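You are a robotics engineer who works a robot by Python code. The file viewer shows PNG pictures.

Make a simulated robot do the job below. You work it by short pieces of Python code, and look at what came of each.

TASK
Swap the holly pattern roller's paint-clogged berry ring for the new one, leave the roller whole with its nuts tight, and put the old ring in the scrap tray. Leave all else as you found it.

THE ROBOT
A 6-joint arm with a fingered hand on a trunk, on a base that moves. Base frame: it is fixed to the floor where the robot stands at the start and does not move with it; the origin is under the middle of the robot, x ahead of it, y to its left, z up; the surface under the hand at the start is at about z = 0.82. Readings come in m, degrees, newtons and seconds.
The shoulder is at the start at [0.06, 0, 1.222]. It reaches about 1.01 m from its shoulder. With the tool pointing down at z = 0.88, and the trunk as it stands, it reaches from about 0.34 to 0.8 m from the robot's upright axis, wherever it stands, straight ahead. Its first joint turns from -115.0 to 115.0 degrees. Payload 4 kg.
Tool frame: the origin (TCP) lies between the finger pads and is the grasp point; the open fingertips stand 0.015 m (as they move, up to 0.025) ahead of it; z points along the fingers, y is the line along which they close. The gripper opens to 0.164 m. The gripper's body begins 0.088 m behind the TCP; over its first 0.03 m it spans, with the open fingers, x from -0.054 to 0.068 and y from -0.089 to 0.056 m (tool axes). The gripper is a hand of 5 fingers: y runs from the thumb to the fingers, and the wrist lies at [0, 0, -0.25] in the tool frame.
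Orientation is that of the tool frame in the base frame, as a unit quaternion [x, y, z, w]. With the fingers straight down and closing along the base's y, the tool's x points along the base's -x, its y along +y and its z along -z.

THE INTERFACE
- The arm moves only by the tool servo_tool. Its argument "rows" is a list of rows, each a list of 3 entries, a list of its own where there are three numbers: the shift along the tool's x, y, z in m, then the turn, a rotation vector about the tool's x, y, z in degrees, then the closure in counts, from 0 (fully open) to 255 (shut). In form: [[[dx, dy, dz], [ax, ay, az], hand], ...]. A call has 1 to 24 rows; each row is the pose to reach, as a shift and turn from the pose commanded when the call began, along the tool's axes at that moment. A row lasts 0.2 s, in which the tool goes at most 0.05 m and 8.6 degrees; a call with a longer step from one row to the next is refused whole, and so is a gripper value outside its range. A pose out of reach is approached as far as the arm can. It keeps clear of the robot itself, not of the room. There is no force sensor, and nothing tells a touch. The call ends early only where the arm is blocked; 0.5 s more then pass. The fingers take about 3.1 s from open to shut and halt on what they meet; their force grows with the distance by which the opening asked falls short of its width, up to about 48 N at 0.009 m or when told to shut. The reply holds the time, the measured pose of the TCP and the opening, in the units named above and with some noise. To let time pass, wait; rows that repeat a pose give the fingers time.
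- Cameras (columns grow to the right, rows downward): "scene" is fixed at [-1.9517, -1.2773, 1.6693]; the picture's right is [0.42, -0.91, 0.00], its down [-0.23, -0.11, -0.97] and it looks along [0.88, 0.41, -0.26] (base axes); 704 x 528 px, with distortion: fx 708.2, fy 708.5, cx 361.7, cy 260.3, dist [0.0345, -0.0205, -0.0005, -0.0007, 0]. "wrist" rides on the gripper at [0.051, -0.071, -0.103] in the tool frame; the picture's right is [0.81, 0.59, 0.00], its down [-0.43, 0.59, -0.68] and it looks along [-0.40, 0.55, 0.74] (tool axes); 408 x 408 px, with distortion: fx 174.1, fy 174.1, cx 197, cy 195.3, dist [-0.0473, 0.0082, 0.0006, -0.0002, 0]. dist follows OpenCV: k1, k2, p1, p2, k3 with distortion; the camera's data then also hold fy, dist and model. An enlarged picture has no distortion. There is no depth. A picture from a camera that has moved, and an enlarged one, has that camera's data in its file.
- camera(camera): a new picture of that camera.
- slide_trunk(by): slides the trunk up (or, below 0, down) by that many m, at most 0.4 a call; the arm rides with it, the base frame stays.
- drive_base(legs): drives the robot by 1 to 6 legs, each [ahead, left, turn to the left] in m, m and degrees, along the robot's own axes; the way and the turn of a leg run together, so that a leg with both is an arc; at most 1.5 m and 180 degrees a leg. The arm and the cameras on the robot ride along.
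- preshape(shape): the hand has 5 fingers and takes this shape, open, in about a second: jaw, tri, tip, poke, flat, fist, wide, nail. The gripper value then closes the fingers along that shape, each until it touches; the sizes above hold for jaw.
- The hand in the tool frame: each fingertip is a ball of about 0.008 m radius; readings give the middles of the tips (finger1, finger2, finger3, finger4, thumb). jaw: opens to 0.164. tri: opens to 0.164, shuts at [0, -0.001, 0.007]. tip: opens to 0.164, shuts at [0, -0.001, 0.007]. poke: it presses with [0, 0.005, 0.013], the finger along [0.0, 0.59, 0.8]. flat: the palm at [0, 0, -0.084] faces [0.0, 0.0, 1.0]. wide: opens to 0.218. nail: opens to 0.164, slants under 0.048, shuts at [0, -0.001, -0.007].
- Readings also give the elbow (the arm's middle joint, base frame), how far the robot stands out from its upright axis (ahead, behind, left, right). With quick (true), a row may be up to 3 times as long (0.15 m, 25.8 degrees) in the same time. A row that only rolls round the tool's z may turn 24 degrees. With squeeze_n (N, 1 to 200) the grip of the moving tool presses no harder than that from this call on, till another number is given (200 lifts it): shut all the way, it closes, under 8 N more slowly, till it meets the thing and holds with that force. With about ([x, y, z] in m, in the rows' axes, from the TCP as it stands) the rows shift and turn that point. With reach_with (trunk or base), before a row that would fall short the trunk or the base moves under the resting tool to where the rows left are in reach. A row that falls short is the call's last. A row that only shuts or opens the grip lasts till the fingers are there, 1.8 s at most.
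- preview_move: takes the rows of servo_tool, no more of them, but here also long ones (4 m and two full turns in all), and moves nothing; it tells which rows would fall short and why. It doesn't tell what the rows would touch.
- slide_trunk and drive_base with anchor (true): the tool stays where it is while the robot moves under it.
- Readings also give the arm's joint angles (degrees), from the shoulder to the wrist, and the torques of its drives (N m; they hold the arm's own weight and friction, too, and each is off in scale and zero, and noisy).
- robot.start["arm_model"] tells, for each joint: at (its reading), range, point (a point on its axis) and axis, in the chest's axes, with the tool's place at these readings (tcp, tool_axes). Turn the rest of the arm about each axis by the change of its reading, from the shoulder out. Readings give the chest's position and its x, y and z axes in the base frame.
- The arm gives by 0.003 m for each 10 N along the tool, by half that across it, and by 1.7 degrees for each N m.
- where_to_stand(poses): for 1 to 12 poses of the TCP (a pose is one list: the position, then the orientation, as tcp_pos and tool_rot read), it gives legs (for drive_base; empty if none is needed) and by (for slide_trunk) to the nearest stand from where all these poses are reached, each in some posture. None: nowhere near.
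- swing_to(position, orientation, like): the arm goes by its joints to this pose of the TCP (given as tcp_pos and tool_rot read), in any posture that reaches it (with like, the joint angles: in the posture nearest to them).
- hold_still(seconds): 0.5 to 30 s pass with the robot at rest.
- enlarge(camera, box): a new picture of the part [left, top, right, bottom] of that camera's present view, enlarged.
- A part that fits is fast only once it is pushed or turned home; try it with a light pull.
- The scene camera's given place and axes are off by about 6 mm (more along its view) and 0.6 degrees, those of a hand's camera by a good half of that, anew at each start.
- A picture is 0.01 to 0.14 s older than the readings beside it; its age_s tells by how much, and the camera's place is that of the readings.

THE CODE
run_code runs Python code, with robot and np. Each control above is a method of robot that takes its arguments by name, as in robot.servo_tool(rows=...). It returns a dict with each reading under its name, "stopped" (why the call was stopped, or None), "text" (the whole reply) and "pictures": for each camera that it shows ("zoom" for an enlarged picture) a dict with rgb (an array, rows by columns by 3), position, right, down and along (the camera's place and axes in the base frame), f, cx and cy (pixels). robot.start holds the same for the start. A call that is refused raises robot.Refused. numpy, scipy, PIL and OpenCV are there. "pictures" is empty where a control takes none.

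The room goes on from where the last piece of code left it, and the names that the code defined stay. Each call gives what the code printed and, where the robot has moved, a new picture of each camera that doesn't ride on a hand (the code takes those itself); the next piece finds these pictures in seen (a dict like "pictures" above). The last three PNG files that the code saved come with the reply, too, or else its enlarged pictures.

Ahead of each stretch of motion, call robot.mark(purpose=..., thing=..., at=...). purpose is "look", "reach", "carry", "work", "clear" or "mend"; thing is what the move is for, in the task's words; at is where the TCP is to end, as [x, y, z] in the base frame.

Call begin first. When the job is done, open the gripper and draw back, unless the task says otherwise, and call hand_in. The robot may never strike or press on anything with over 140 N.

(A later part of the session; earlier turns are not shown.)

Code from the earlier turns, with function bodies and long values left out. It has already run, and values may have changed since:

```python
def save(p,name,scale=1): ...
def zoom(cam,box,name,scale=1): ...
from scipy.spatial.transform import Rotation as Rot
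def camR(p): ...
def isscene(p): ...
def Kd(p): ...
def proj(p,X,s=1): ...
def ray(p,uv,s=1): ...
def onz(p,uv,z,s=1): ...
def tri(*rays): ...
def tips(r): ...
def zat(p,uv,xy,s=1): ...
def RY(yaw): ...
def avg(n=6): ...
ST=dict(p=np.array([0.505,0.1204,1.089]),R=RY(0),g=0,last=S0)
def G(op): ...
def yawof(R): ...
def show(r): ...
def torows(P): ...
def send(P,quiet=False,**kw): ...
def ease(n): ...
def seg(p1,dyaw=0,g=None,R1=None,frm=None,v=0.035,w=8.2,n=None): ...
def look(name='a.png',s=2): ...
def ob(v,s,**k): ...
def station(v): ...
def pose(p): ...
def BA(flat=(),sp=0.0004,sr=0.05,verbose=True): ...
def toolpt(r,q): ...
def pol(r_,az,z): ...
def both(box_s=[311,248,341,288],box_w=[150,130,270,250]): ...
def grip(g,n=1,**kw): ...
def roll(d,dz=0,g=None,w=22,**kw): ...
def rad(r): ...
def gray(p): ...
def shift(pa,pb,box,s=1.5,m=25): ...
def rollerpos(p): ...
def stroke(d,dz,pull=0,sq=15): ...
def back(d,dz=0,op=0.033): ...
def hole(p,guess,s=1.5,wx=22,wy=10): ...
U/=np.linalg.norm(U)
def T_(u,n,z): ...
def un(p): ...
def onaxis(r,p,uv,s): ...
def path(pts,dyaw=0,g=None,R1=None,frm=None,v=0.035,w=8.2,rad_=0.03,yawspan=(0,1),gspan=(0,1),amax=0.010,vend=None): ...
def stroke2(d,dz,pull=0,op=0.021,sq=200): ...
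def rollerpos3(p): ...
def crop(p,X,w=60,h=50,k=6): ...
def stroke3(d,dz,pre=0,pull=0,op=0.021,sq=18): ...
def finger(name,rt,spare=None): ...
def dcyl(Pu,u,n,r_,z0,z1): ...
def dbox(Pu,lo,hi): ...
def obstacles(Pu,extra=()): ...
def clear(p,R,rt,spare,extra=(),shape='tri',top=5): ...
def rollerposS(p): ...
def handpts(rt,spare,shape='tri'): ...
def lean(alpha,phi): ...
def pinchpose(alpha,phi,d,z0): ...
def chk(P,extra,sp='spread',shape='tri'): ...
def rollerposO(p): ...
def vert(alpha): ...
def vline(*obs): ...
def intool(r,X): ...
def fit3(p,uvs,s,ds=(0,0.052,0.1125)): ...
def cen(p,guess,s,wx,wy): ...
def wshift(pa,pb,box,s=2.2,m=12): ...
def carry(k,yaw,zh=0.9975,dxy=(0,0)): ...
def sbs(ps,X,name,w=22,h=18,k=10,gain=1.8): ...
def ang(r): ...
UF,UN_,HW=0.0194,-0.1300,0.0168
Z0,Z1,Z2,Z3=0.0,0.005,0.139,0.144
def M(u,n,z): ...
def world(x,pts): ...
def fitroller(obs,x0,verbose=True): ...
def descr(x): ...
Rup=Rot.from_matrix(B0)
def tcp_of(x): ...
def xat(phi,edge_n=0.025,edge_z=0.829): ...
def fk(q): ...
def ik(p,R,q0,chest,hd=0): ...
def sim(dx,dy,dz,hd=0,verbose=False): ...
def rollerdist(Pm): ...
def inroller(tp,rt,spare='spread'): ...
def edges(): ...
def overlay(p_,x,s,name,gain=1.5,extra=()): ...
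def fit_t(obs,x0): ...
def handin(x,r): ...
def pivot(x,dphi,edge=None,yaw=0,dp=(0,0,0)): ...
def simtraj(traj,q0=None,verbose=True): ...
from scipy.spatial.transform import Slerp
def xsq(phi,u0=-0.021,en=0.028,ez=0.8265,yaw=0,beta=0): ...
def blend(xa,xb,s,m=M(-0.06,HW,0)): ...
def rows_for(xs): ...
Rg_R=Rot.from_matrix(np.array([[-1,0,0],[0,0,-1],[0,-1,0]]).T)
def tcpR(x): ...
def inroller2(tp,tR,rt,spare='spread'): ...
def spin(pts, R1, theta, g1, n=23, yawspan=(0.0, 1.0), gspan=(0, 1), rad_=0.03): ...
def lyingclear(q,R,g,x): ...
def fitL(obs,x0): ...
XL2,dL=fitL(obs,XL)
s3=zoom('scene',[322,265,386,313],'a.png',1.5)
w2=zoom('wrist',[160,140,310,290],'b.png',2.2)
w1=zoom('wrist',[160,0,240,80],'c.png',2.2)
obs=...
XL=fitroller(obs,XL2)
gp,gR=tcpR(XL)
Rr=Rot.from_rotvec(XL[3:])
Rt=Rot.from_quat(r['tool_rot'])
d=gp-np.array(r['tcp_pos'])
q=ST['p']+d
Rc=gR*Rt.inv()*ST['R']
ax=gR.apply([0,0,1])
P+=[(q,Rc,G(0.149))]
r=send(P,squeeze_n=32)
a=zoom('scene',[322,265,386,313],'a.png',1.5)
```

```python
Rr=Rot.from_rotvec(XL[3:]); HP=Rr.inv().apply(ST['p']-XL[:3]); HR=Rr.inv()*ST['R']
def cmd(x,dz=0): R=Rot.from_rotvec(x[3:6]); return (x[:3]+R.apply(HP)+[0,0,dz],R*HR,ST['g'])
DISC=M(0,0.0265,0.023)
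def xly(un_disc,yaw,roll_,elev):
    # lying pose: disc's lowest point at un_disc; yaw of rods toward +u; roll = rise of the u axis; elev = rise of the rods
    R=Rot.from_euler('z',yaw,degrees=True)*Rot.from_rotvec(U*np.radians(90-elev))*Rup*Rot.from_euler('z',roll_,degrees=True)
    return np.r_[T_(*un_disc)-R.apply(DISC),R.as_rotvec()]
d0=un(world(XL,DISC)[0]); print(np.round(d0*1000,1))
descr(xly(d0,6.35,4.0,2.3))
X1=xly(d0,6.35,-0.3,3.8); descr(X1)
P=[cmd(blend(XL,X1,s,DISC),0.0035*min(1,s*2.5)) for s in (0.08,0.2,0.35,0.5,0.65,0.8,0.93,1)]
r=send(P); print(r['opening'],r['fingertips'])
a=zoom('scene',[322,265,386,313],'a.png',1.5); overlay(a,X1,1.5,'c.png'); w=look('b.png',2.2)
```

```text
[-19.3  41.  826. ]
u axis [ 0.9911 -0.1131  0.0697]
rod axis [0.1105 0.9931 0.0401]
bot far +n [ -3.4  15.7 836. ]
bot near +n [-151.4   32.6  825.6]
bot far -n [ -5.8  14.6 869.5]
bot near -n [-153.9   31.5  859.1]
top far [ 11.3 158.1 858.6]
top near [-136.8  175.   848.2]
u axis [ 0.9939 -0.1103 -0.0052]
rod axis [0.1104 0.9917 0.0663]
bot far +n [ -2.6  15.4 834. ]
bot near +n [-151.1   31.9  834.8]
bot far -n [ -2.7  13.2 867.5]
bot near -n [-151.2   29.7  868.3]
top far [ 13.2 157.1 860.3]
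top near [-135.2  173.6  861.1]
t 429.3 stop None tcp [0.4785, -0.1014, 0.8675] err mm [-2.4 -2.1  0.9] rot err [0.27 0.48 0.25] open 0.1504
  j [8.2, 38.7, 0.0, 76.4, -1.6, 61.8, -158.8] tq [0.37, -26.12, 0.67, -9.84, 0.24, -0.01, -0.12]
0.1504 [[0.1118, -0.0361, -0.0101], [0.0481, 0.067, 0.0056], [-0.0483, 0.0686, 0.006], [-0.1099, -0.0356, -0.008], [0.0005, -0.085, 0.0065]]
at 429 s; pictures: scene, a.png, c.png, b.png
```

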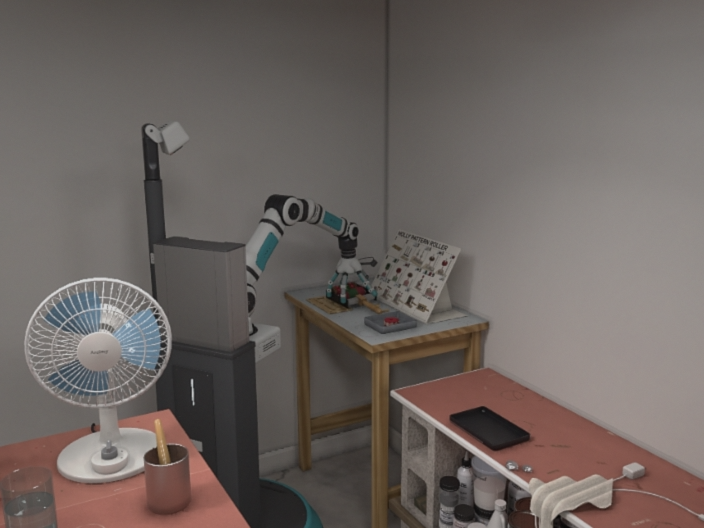

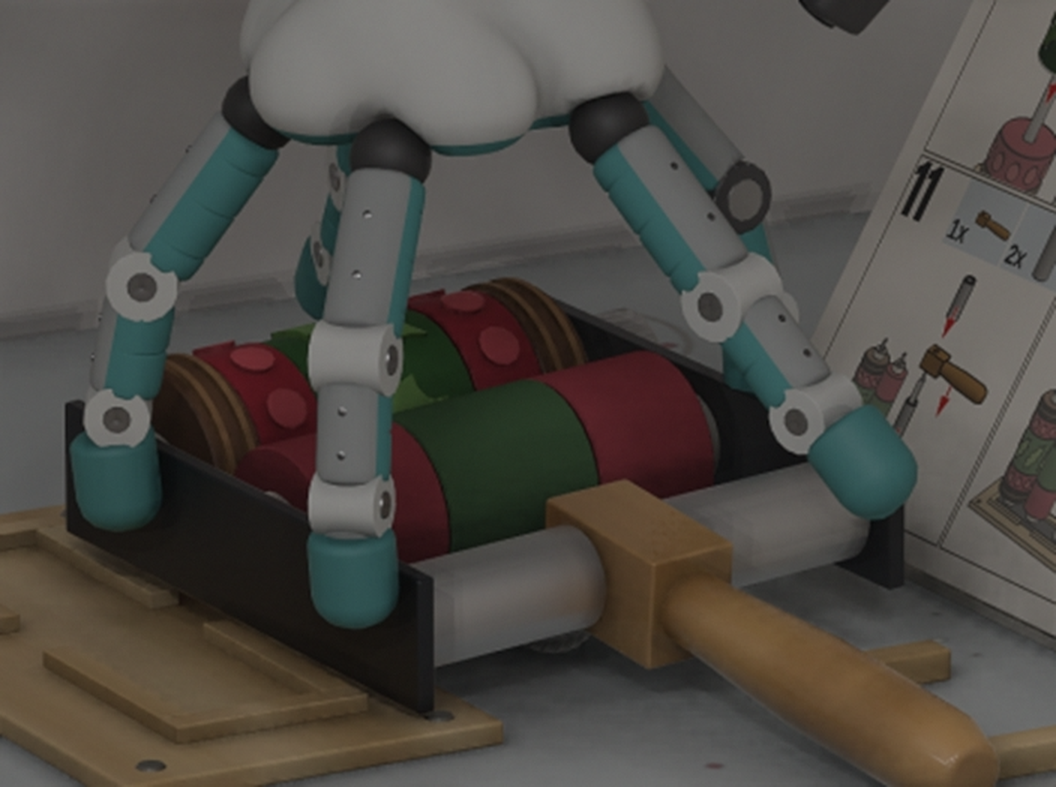

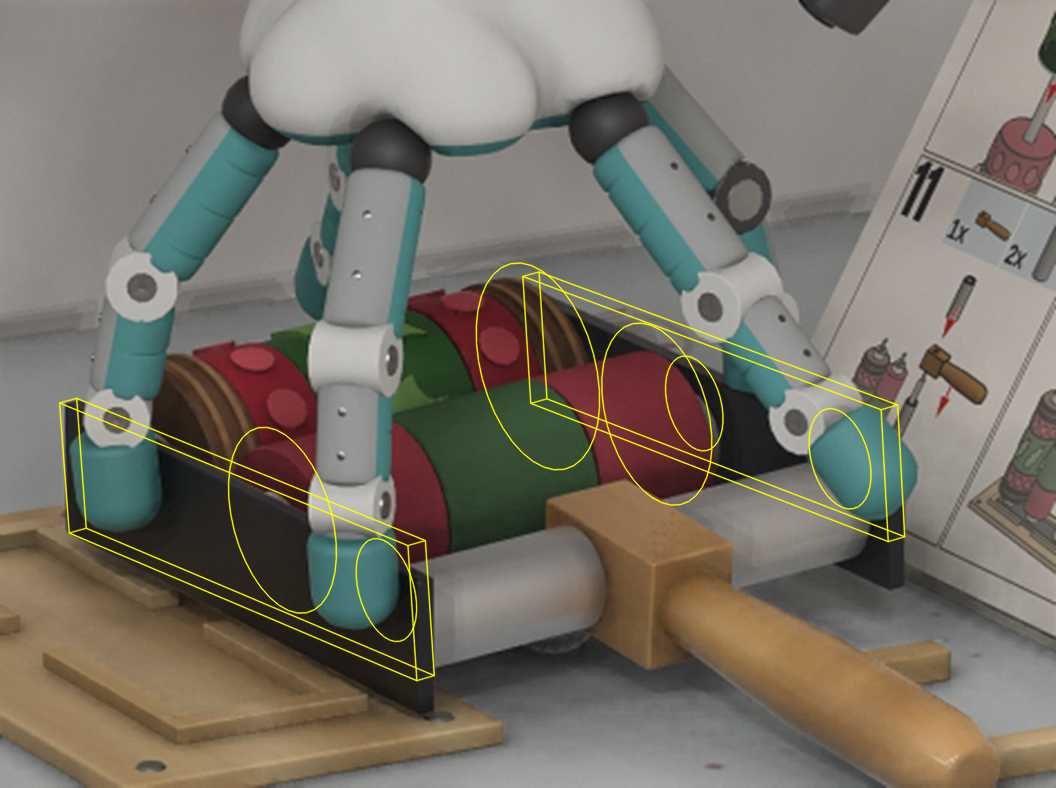

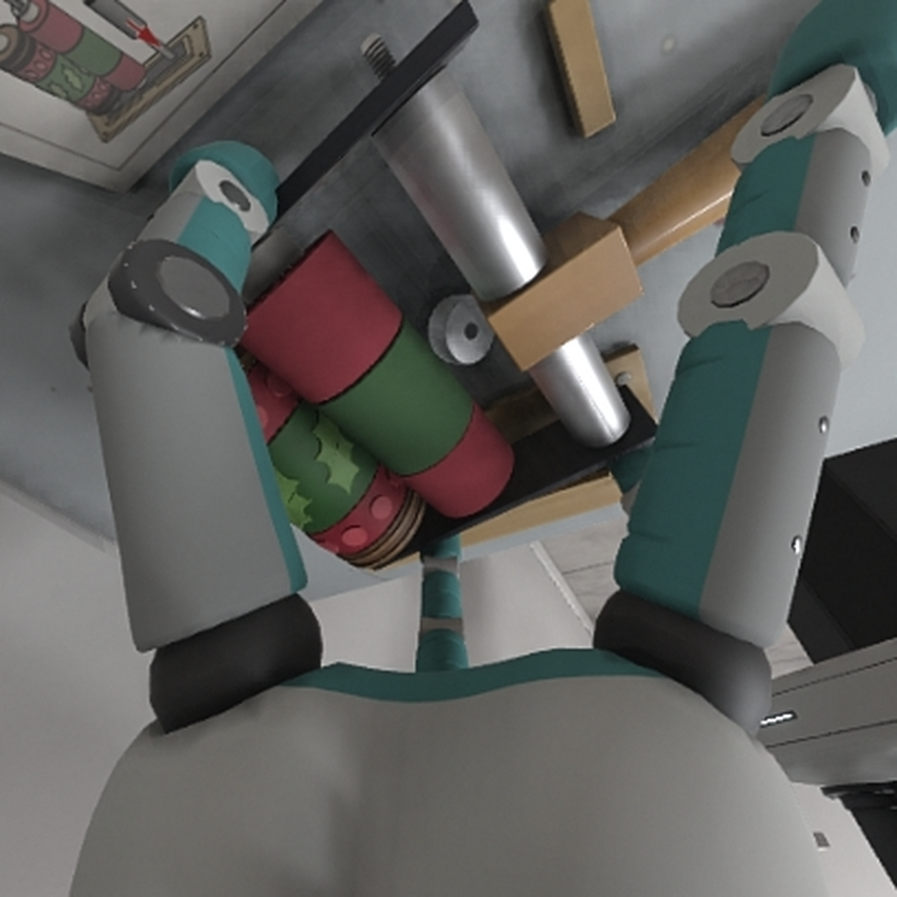

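```python
P=[(cmd(X1,0.0035)[0],ST['R'],0)]
P+=[cmd(blend(XL,X1,s,DISC),0.0035*min(1,s*2.5))[:2]+(0,) for s in (0.8,0.55,0.3,0.1,0)]
P+=[(P[-1][0],P[-1][1],255)]
r=send(P,squeeze_n=34); print(r['opening'],r['fingertips'])
a=zoom('scene',[322,265,386,313],'a.png',1.5); overlay(a,XL,1.5,'c.png'); w=look('b.png',2.2)
```

```text
t 436.3 stop None tcp [0.48, -0.1024, 0.8602] err mm [-0.7 -0.5  3.1] rot err [ 0.25 -0.18  0.28] open 0.1558
  j [10.3, 39.1, 0.0, 77.0, 4.0, 60.2, -163.4] tq [2.44, -22.03, 0.79, -7.26, -0.29, 0.08, -0.02]
0.1558 [[0.0896, -0.0286, 0.0052], [0.042, 0.0686, 0.0095], [-0.0415, 0.0689, 0.0091], [-0.1024, -0.0329, -0.0021], [0.0001, -0.0819, 0.0081]]
at 437 s; pictures: scene, a.png, c.png, b.png
```

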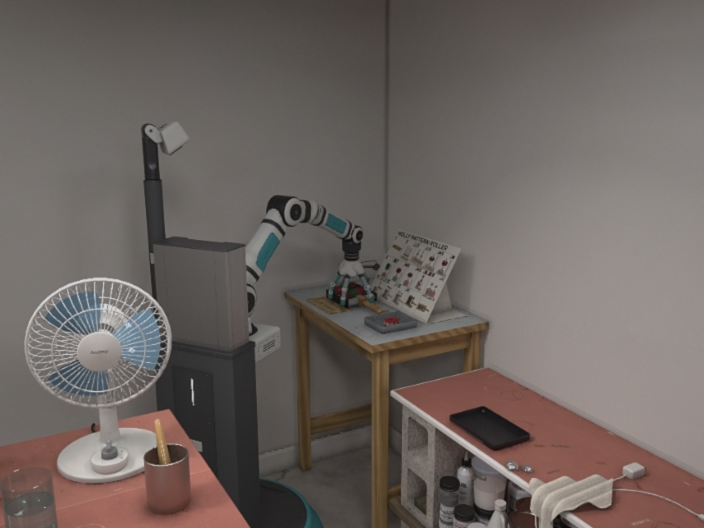

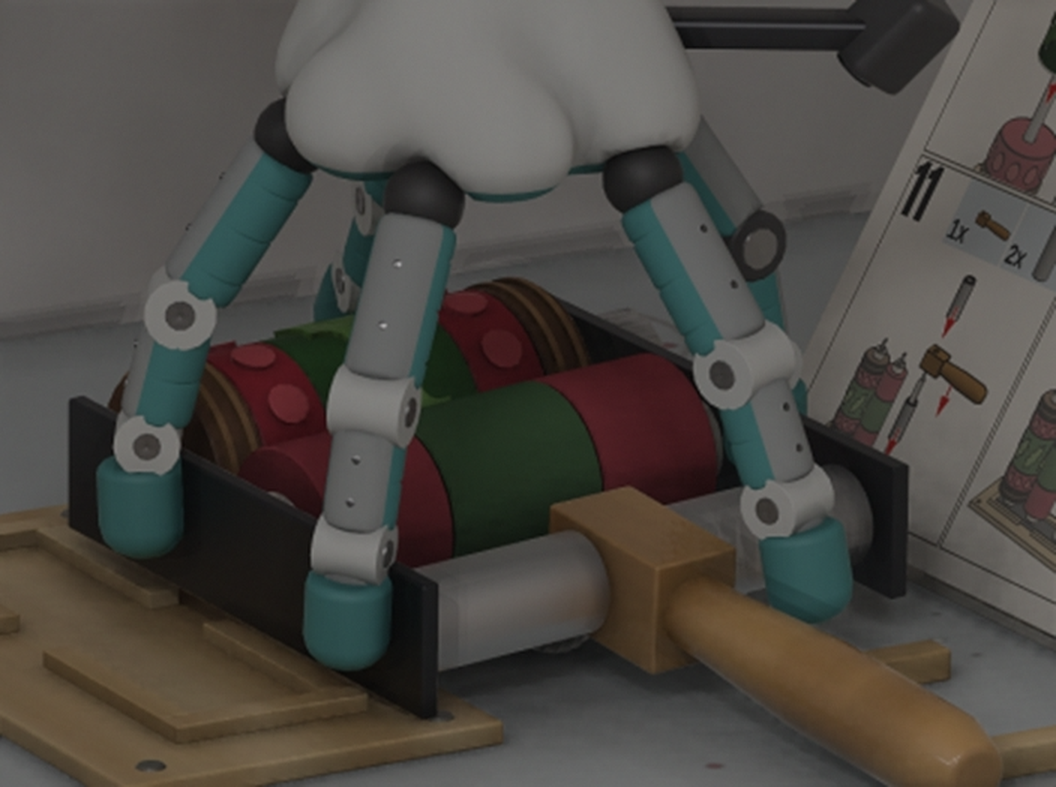

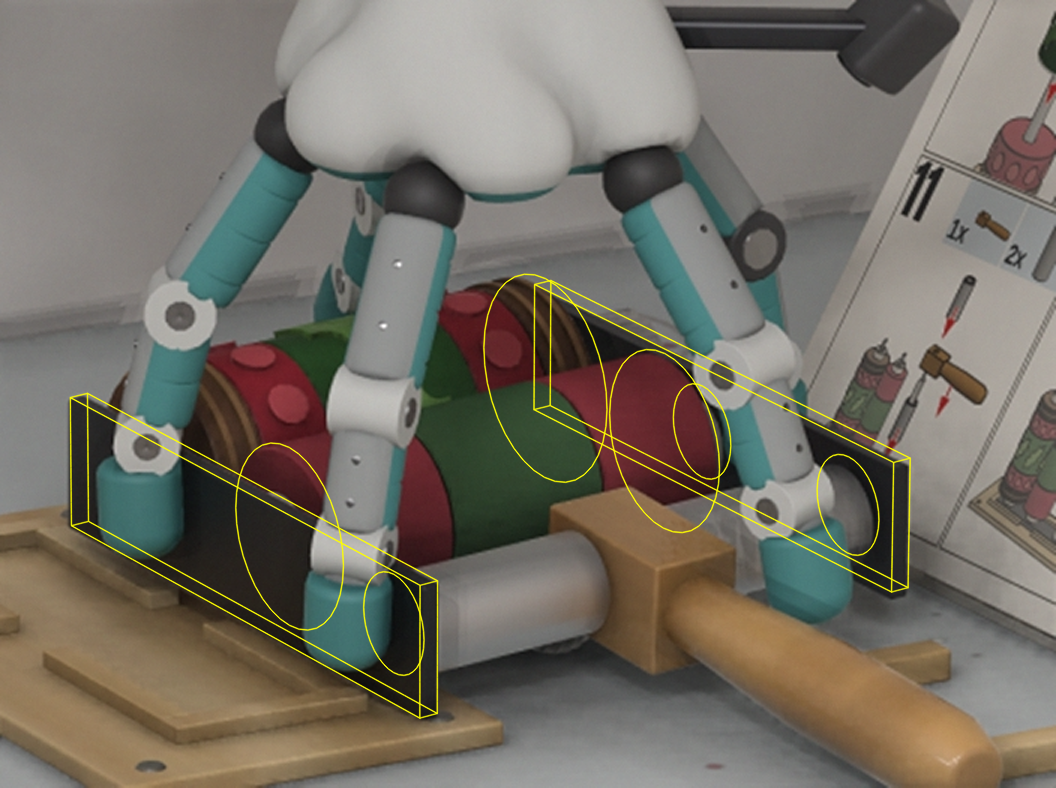

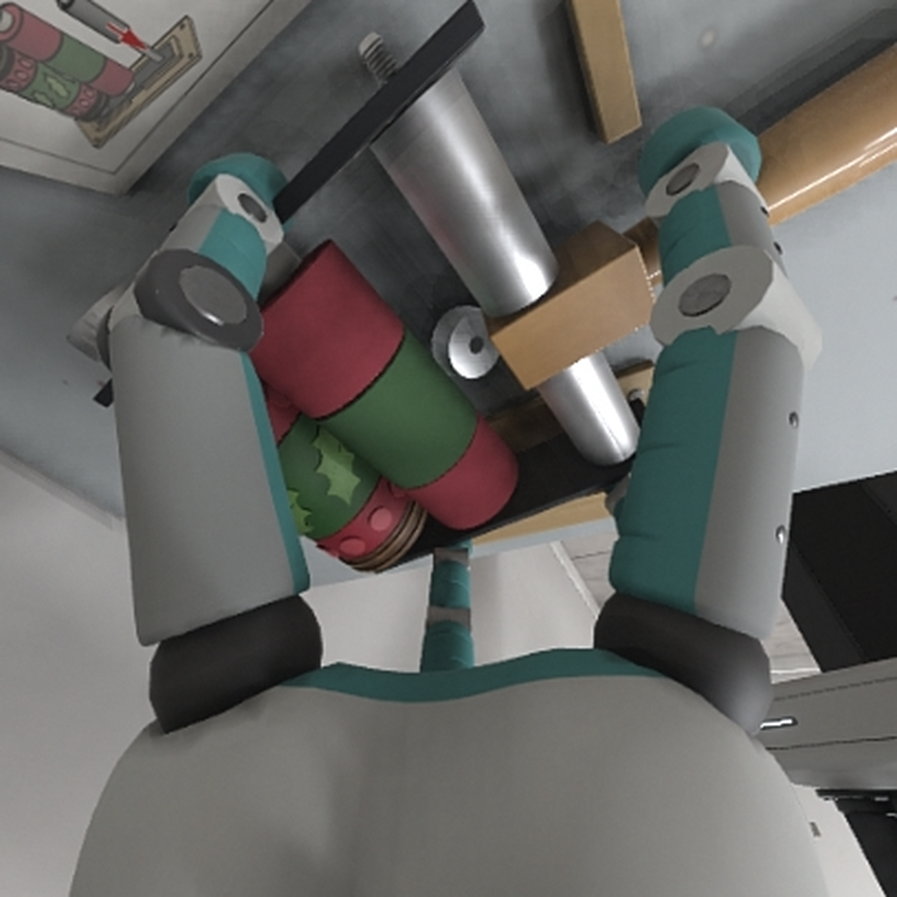

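```python
P=[cmd(blend(XL,X1,s,DISC),0.0045*min(1,s*2.5)) for s in (0.08,0.2,0.35,0.5,0.65,0.8,0.93,1)]
r=send(P); print(r['opening'],r['fingertips'])
a=zoom('scene',[322,265,386,313],'a.png',1.5); overlay(a,X1,1.5,'c.png'); w=look('b.png',2.2)
```

```text
t 441.0 stop None tcp [0.4792, -0.1013, 0.8669] err mm [-1.7 -2.  -0.7] rot err [0.23 0.33 0.1 ] open 0.1558
  j [8.3, 38.8, 0.0, 76.3, -1.5, 61.7, -158.7] tq [0.32, -29.49, 0.7, -11.46, 0.19, -0.36, -0.08]
0.1558 [[0.0896, -0.0286, 0.0052], [0.042, 0.0686, 0.0095], [-0.0398, 0.0676, 0.0091], [-0.0989, -0.0325, 0.0012], [0.0001, -0.0819, 0.0081]]
at 442 s; pictures: scene, a.png, c.png, b.png
```

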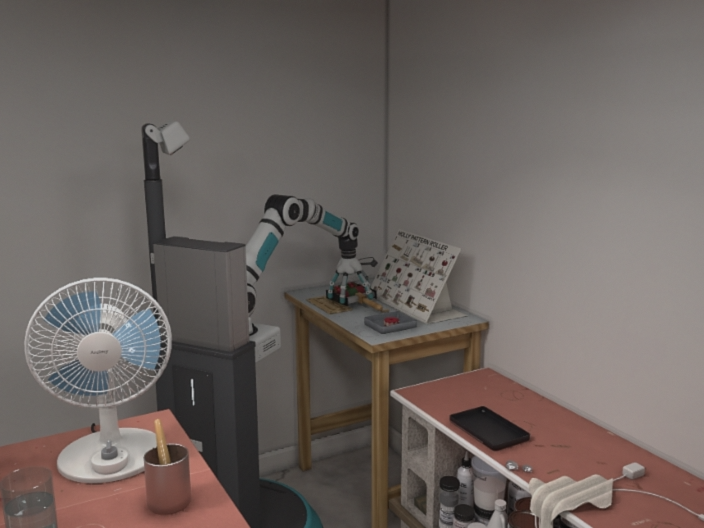

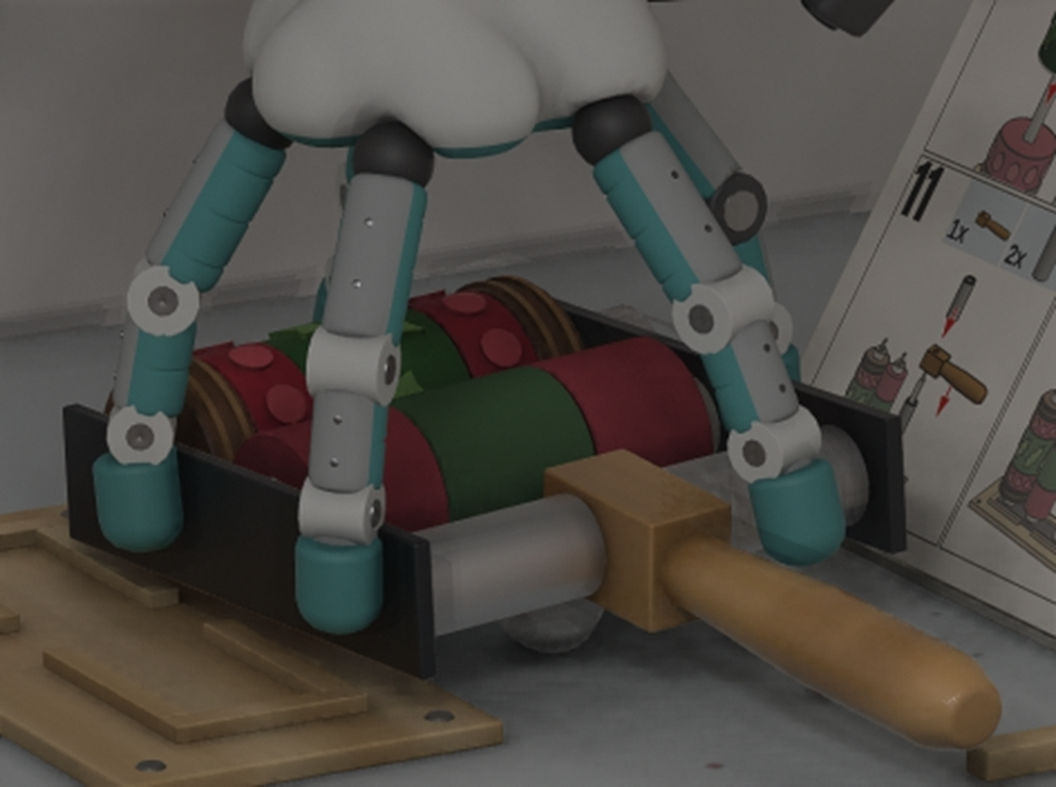

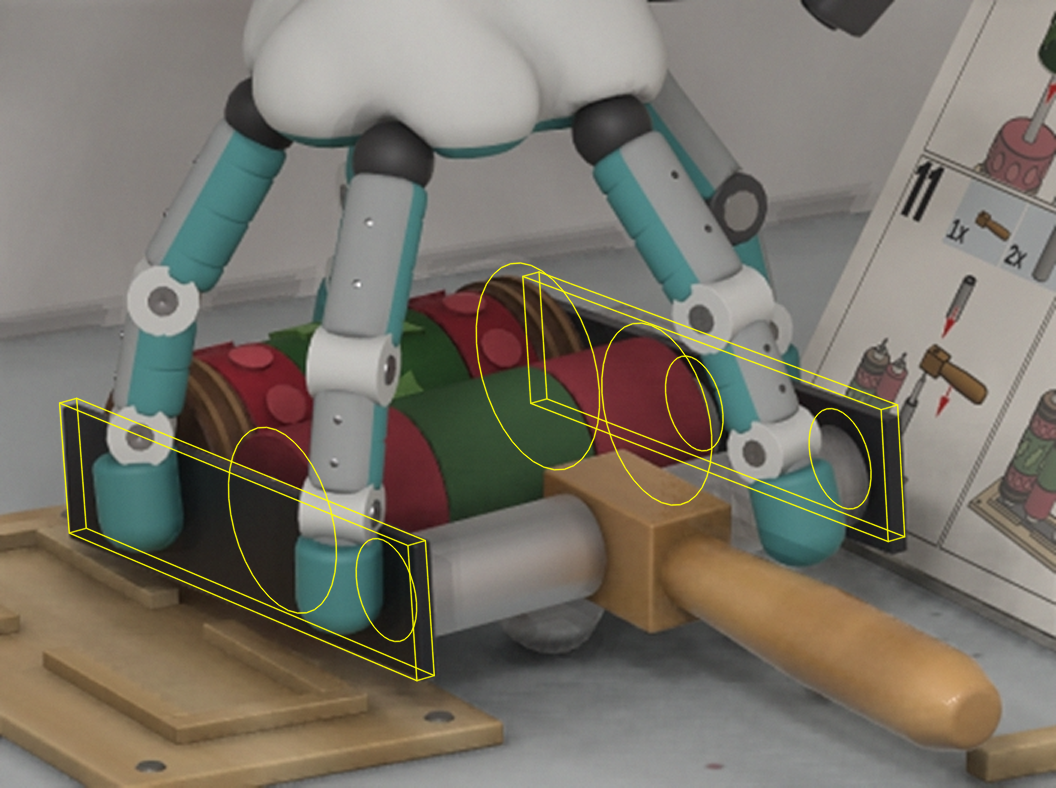

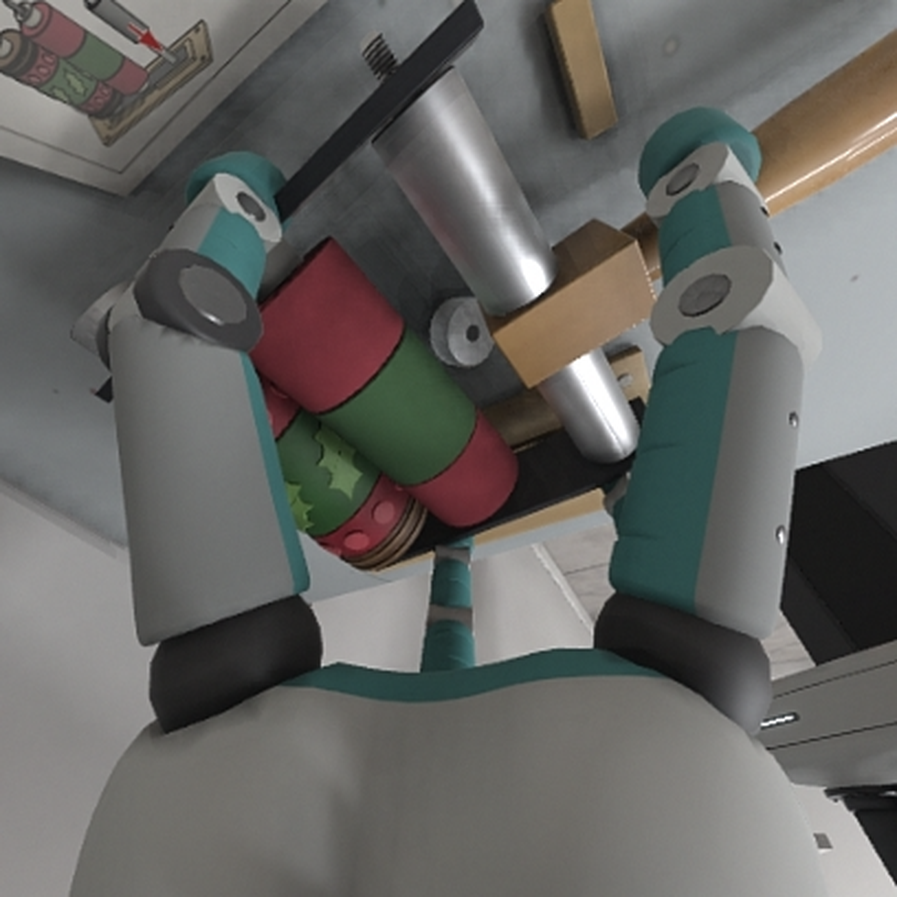

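```python
X2=xly((0.002,0.0340,0.8258),0,-0.8,9); descr(X2)
Xm=xly(d0,6.35,-0.8,7)
P=[cmd(blend(X1,Xm,s,DISC),0.0045) for s in (0.3,0.7)]+[cmd(blend(Xm,X2,s,DISC),0.0045) for s in (0.03,0.1,0.2,0.33,0.47,0.6,0.73,0.85,0.95,1)]
r=send(P); print(r['opening'],r['fingertips'])
a=zoom('scene',[314,265,378,313],'a.png',1.5); overlay(a,X2,1.5,'c.png'); w=look('b.png',2.2)
```

```text
u axis [ 0.9999  0.0022 -0.0138]
rod axis [-0.      0.9877  0.1564]
bot far +n [ 21.5   9.8 831.5]
bot near +n [-127.9    9.5  833.6]
bot far -n [ 22.    4.6 864.7]
bot near -n [-127.4    4.2  866.8]
top far [ 21.8 149.4 870.6]
top near [-127.6  149.1  872.7]
t 446.9 stop None tcp [0.4744, -0.0782, 0.872] err mm [-2.1 -3.1  0.7] rot err [ 0.57  0.22 -0.1 ] open 0.1551
  j [4.9, 34.4, 0.0, 83.0, -5.7, 55.4, -146.5] tq [0.3, -25.96, 0.77, -9.61, -0.16, -0.02, -0.32]
0.1551 [[0.0896, -0.0286, 0.0052], [0.0345, 0.0692, 0.0092], [-0.0363, 0.0692, 0.0094], [-0.1012, -0.0318, -0.001], [0.0003, -0.0875, 0.0077]]
at 448 s; pictures: scene, a.png, c.png, b.png
```

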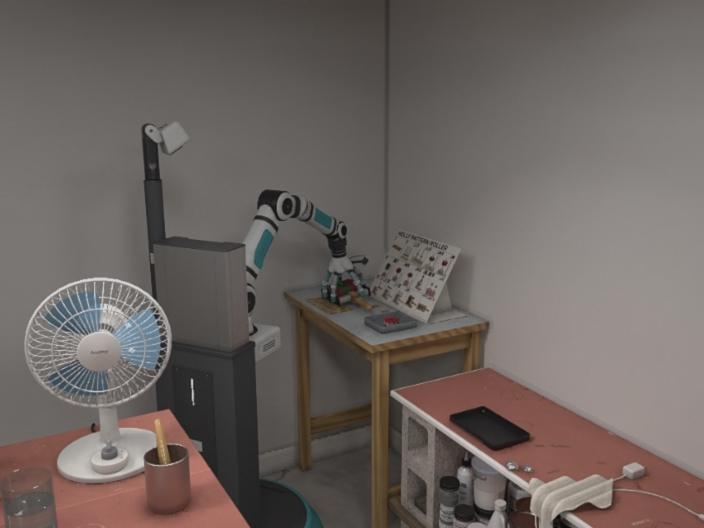

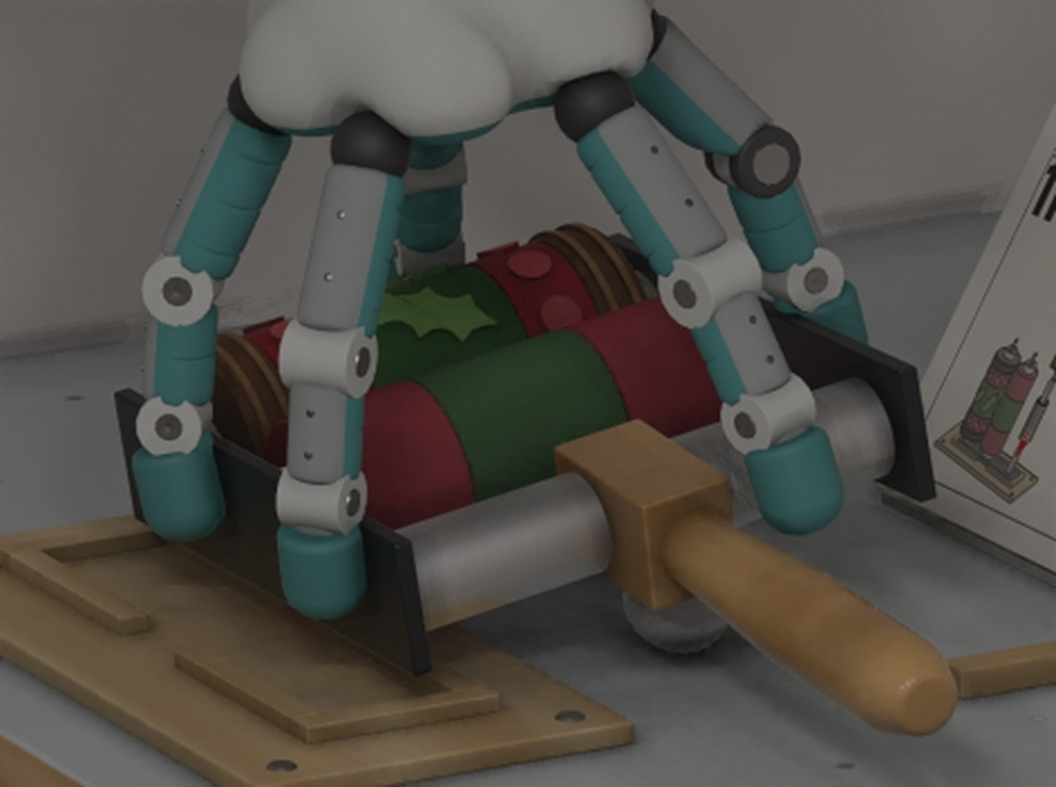

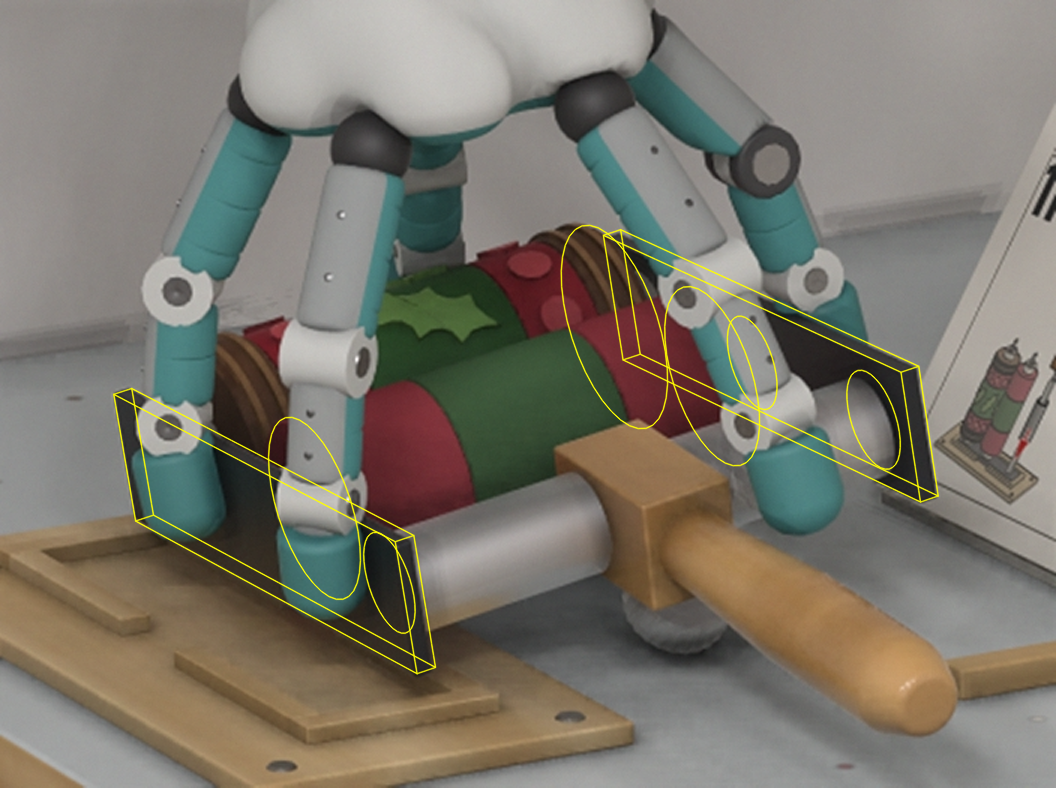

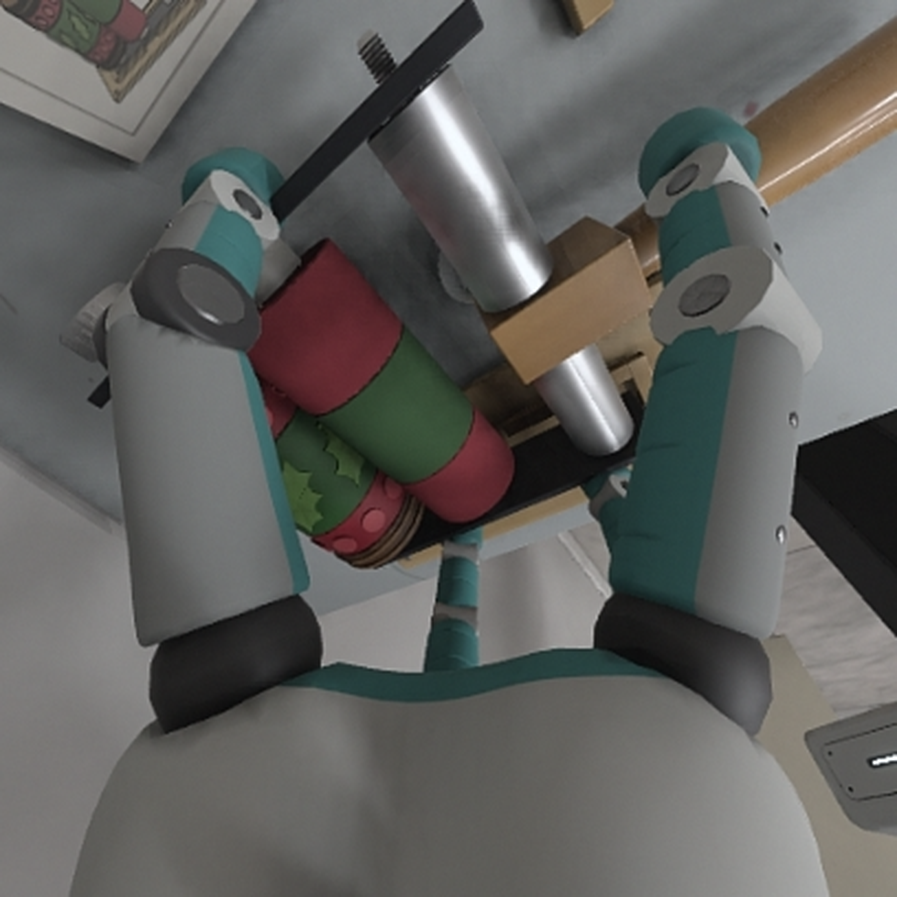

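```python
w2=zoom('wrist',[240,140,310,210],'a.png',2.2); s5=zoom('scene',[326,296,352,315],'b.png',1.5); w3=zoom('wrist',[140,210,210,280],'c.png',2.2)
```

```text
at 451 s; pictures: a.png, b.png, c.png
```

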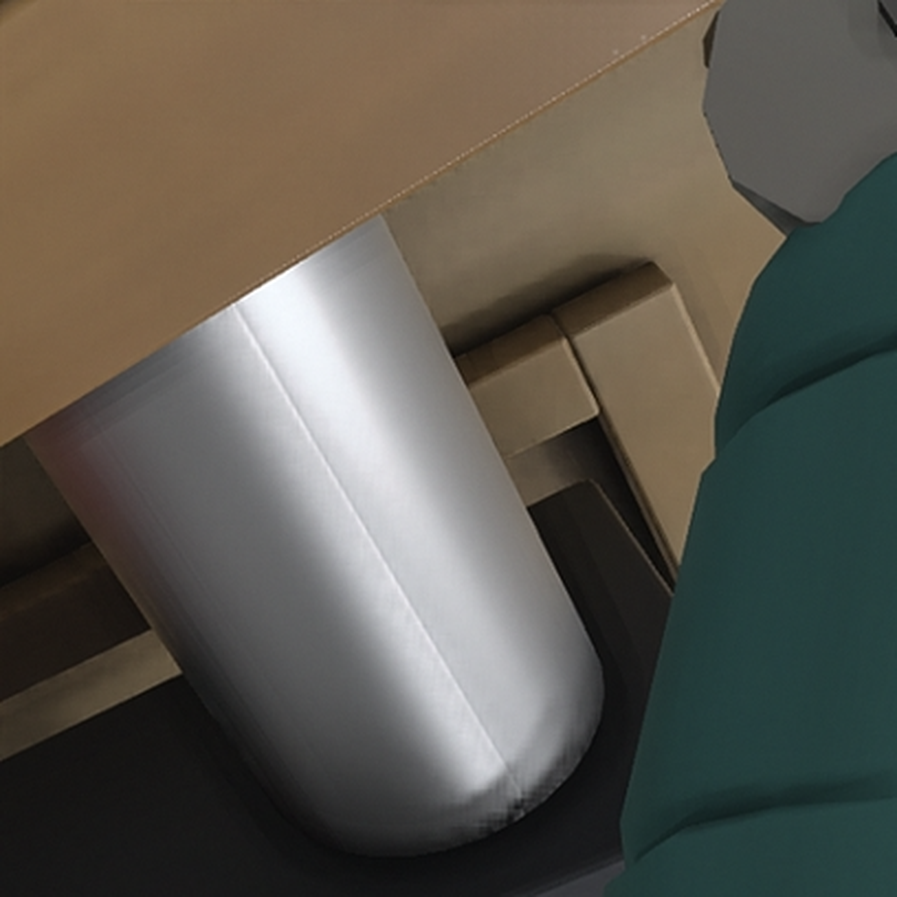

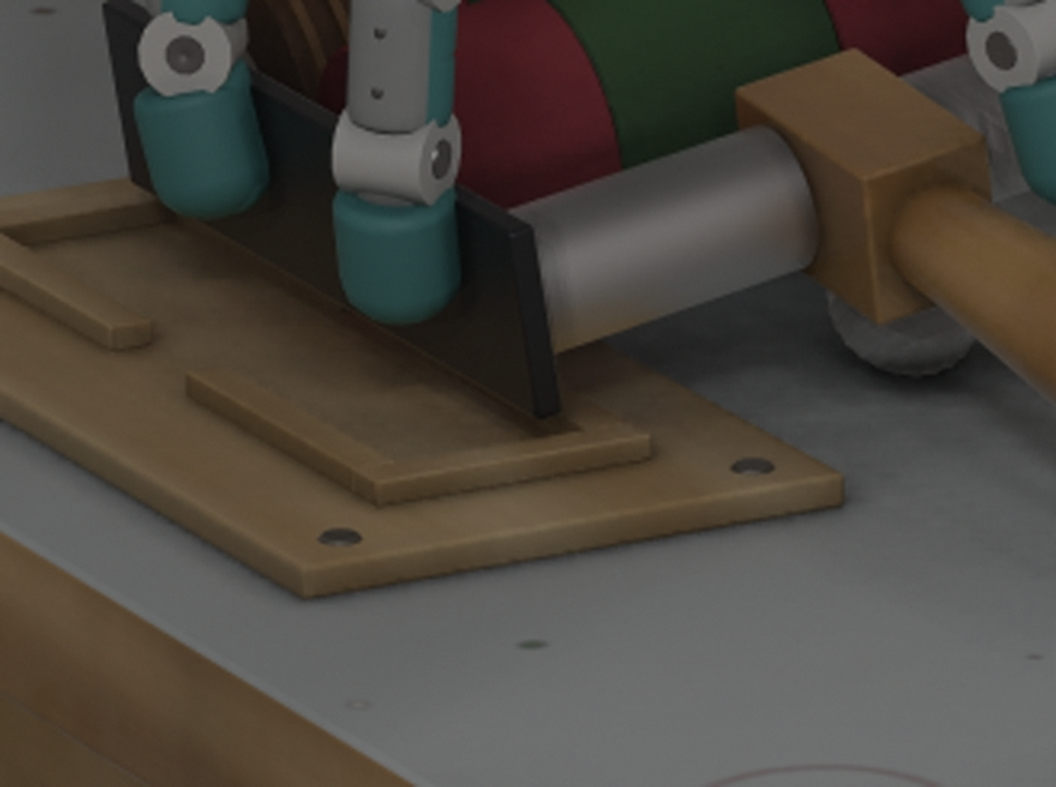

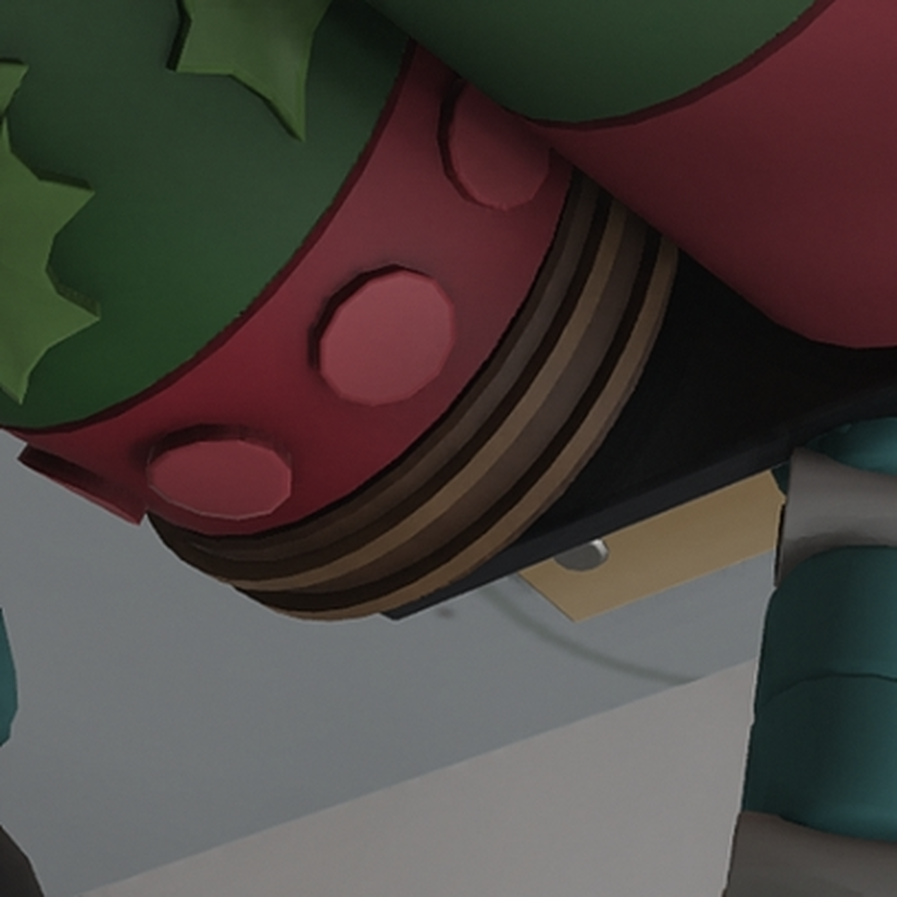

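```python
Xc,e=tri(ray(w2,(592,480),2.2),ray(s5,(562,413),1.5)); Xp,e2=tri(ray(w2,(599,414),2.2),ray(s5,(580,429),1.5))
dd=(un(Xc)-un(Xp))*1000; print(np.round(un(Xc)*1000,1),e,np.round(un(Xp)*1000,1),e2,np.round(dd,1))
if 1.0<dd[0]<6 and dd[1]<-1.2:
    X3=xly((0.002,0.0340,0.8258),0,4.0,9); descr(X3)
    P=[cmd(blend(X2,X3,s,DISC),0.0045-0.0015*s) for s in (0.1,0.3,0.5,0.7,0.9,1)]
    r=send(P); print(r['opening'],r['fingertips'])
    s5=zoom('scene',[326,296,352,315],'b.png',1.5); w2=zoom('wrist',[240,140,310,210],'a.png',2.2); w=look('c.png',2.2)
```

```text
[-128.5   14.6  831.6] [0.0001, 0.0001] [-130.8   17.3  828.7] [0.0007, 0.0007] [ 2.3 -2.7  2.8]
u axis [ 0.9976 -0.0109  0.0689]
rod axis [0.     0.9877 0.1564]
bot far +n [ 20.7   9.6 833.1]
bot near +n [-128.4   11.2  822.8]
bot far -n [ 18.3   4.3 866.2]
bot near -n [-130.7    5.9  855.9]
top far [ 19.5 149.2 872.2]
top near [-129.5  150.8  861.9]
t 454.2 stop None tcp [0.474, -0.0788, 0.8672] err mm [-1.6 -1.   2.9] rot err [0.53 1.01 0.05] open 0.1551
  j [6.7, 33.8, 0.0, 84.7, -0.4, 52.5, -151.7] tq [1.23, -20.04, 1.01, -7.68, -0.1, -0.84, -0.06]
0.1551 [[0.0896, -0.0286, 0.0052], [0.0336, 0.0662, 0.0102], [-0.0326, 0.0677, 0.0096], [-0.099, -0.0315, 0.0011], [-0.0002, -0.0831, 0.0087]]
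at 455 s; pictures: scene, b.png, a.png, c.png
```

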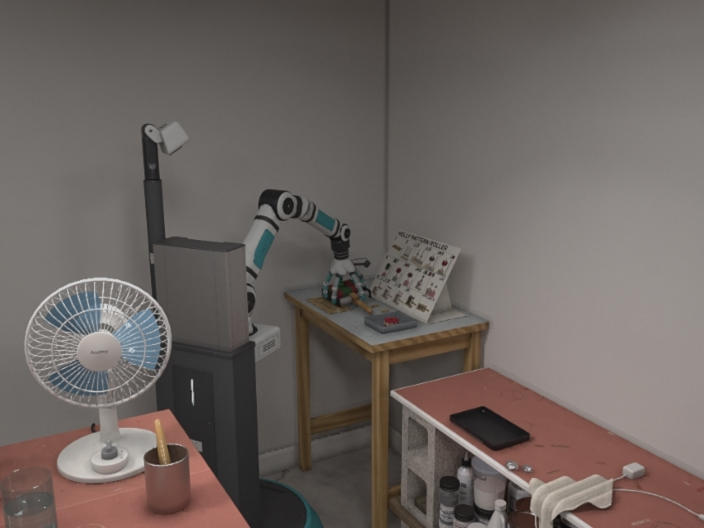

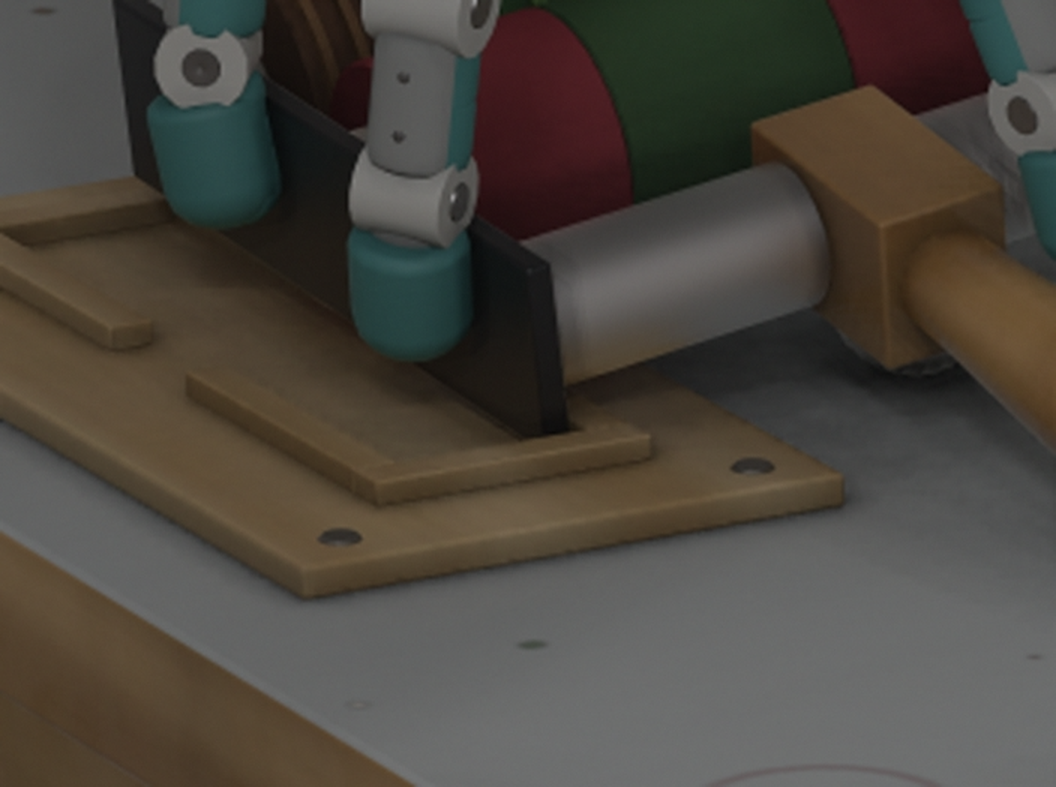

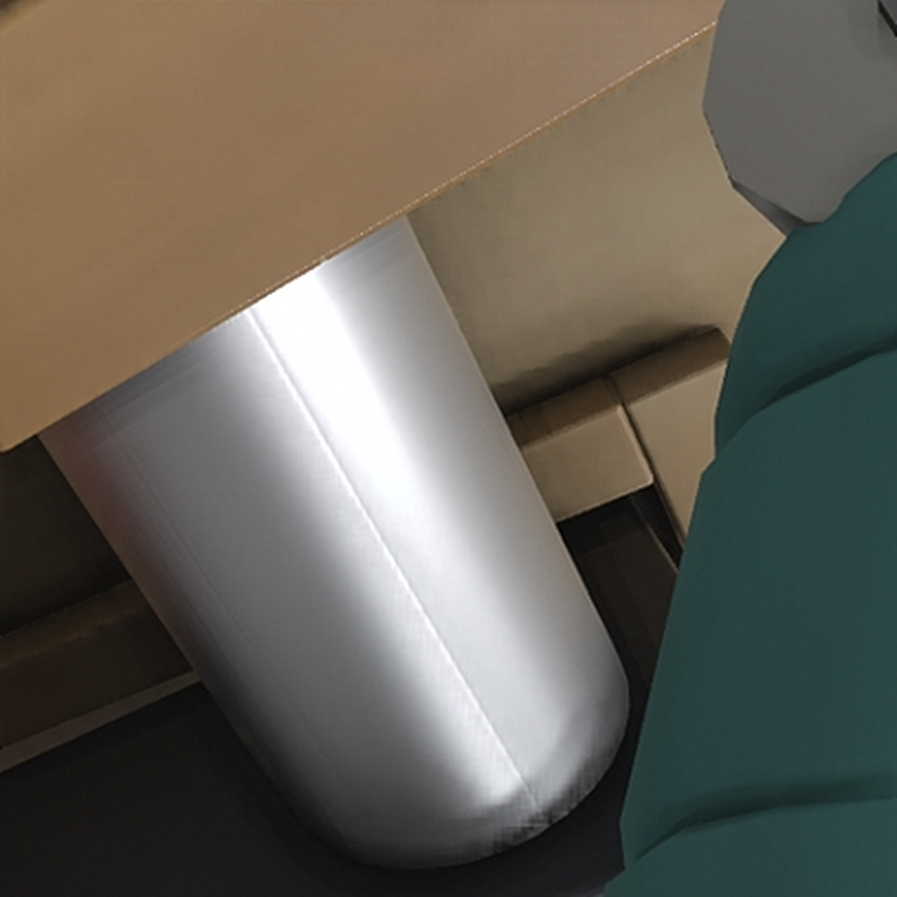

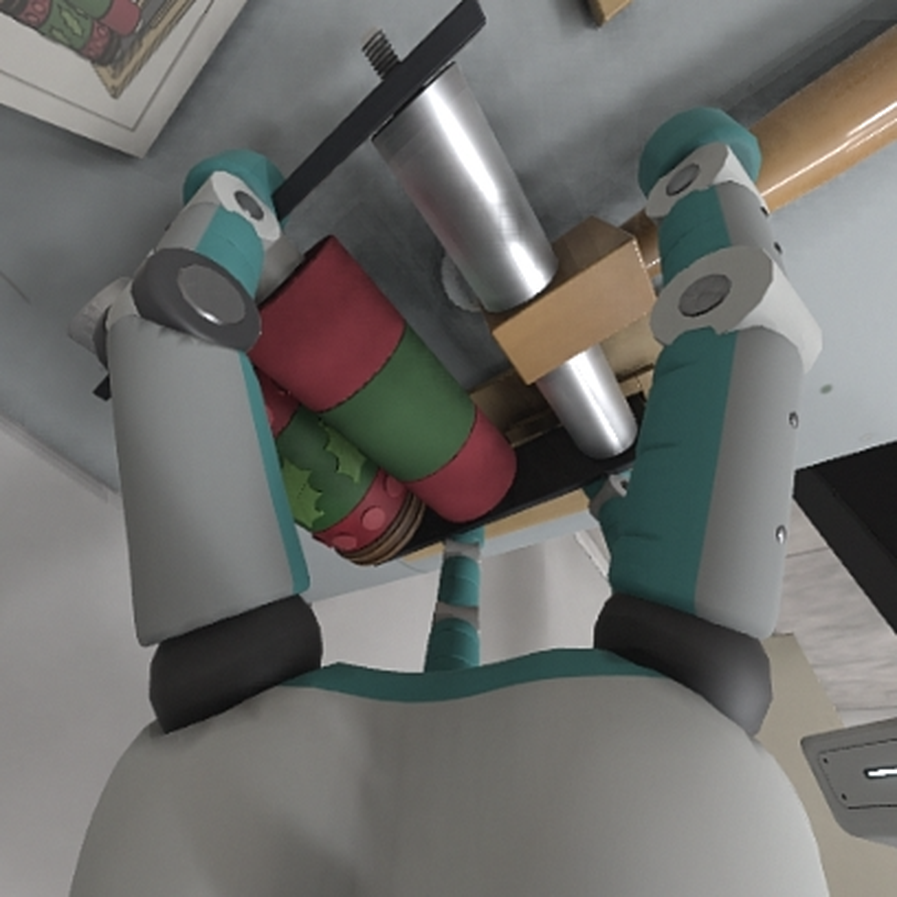

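```python
import inspect
sc=robot.camera(camera='scene')['pictures']['scene']; save(sc,'s.png',1.5)
a=zoom('scene',[290,235,370,315],'a.png',1.5)
w=look('b.png',2.2)
```

```text
at 458 s; pictures: s.png, a.png, b.png
```

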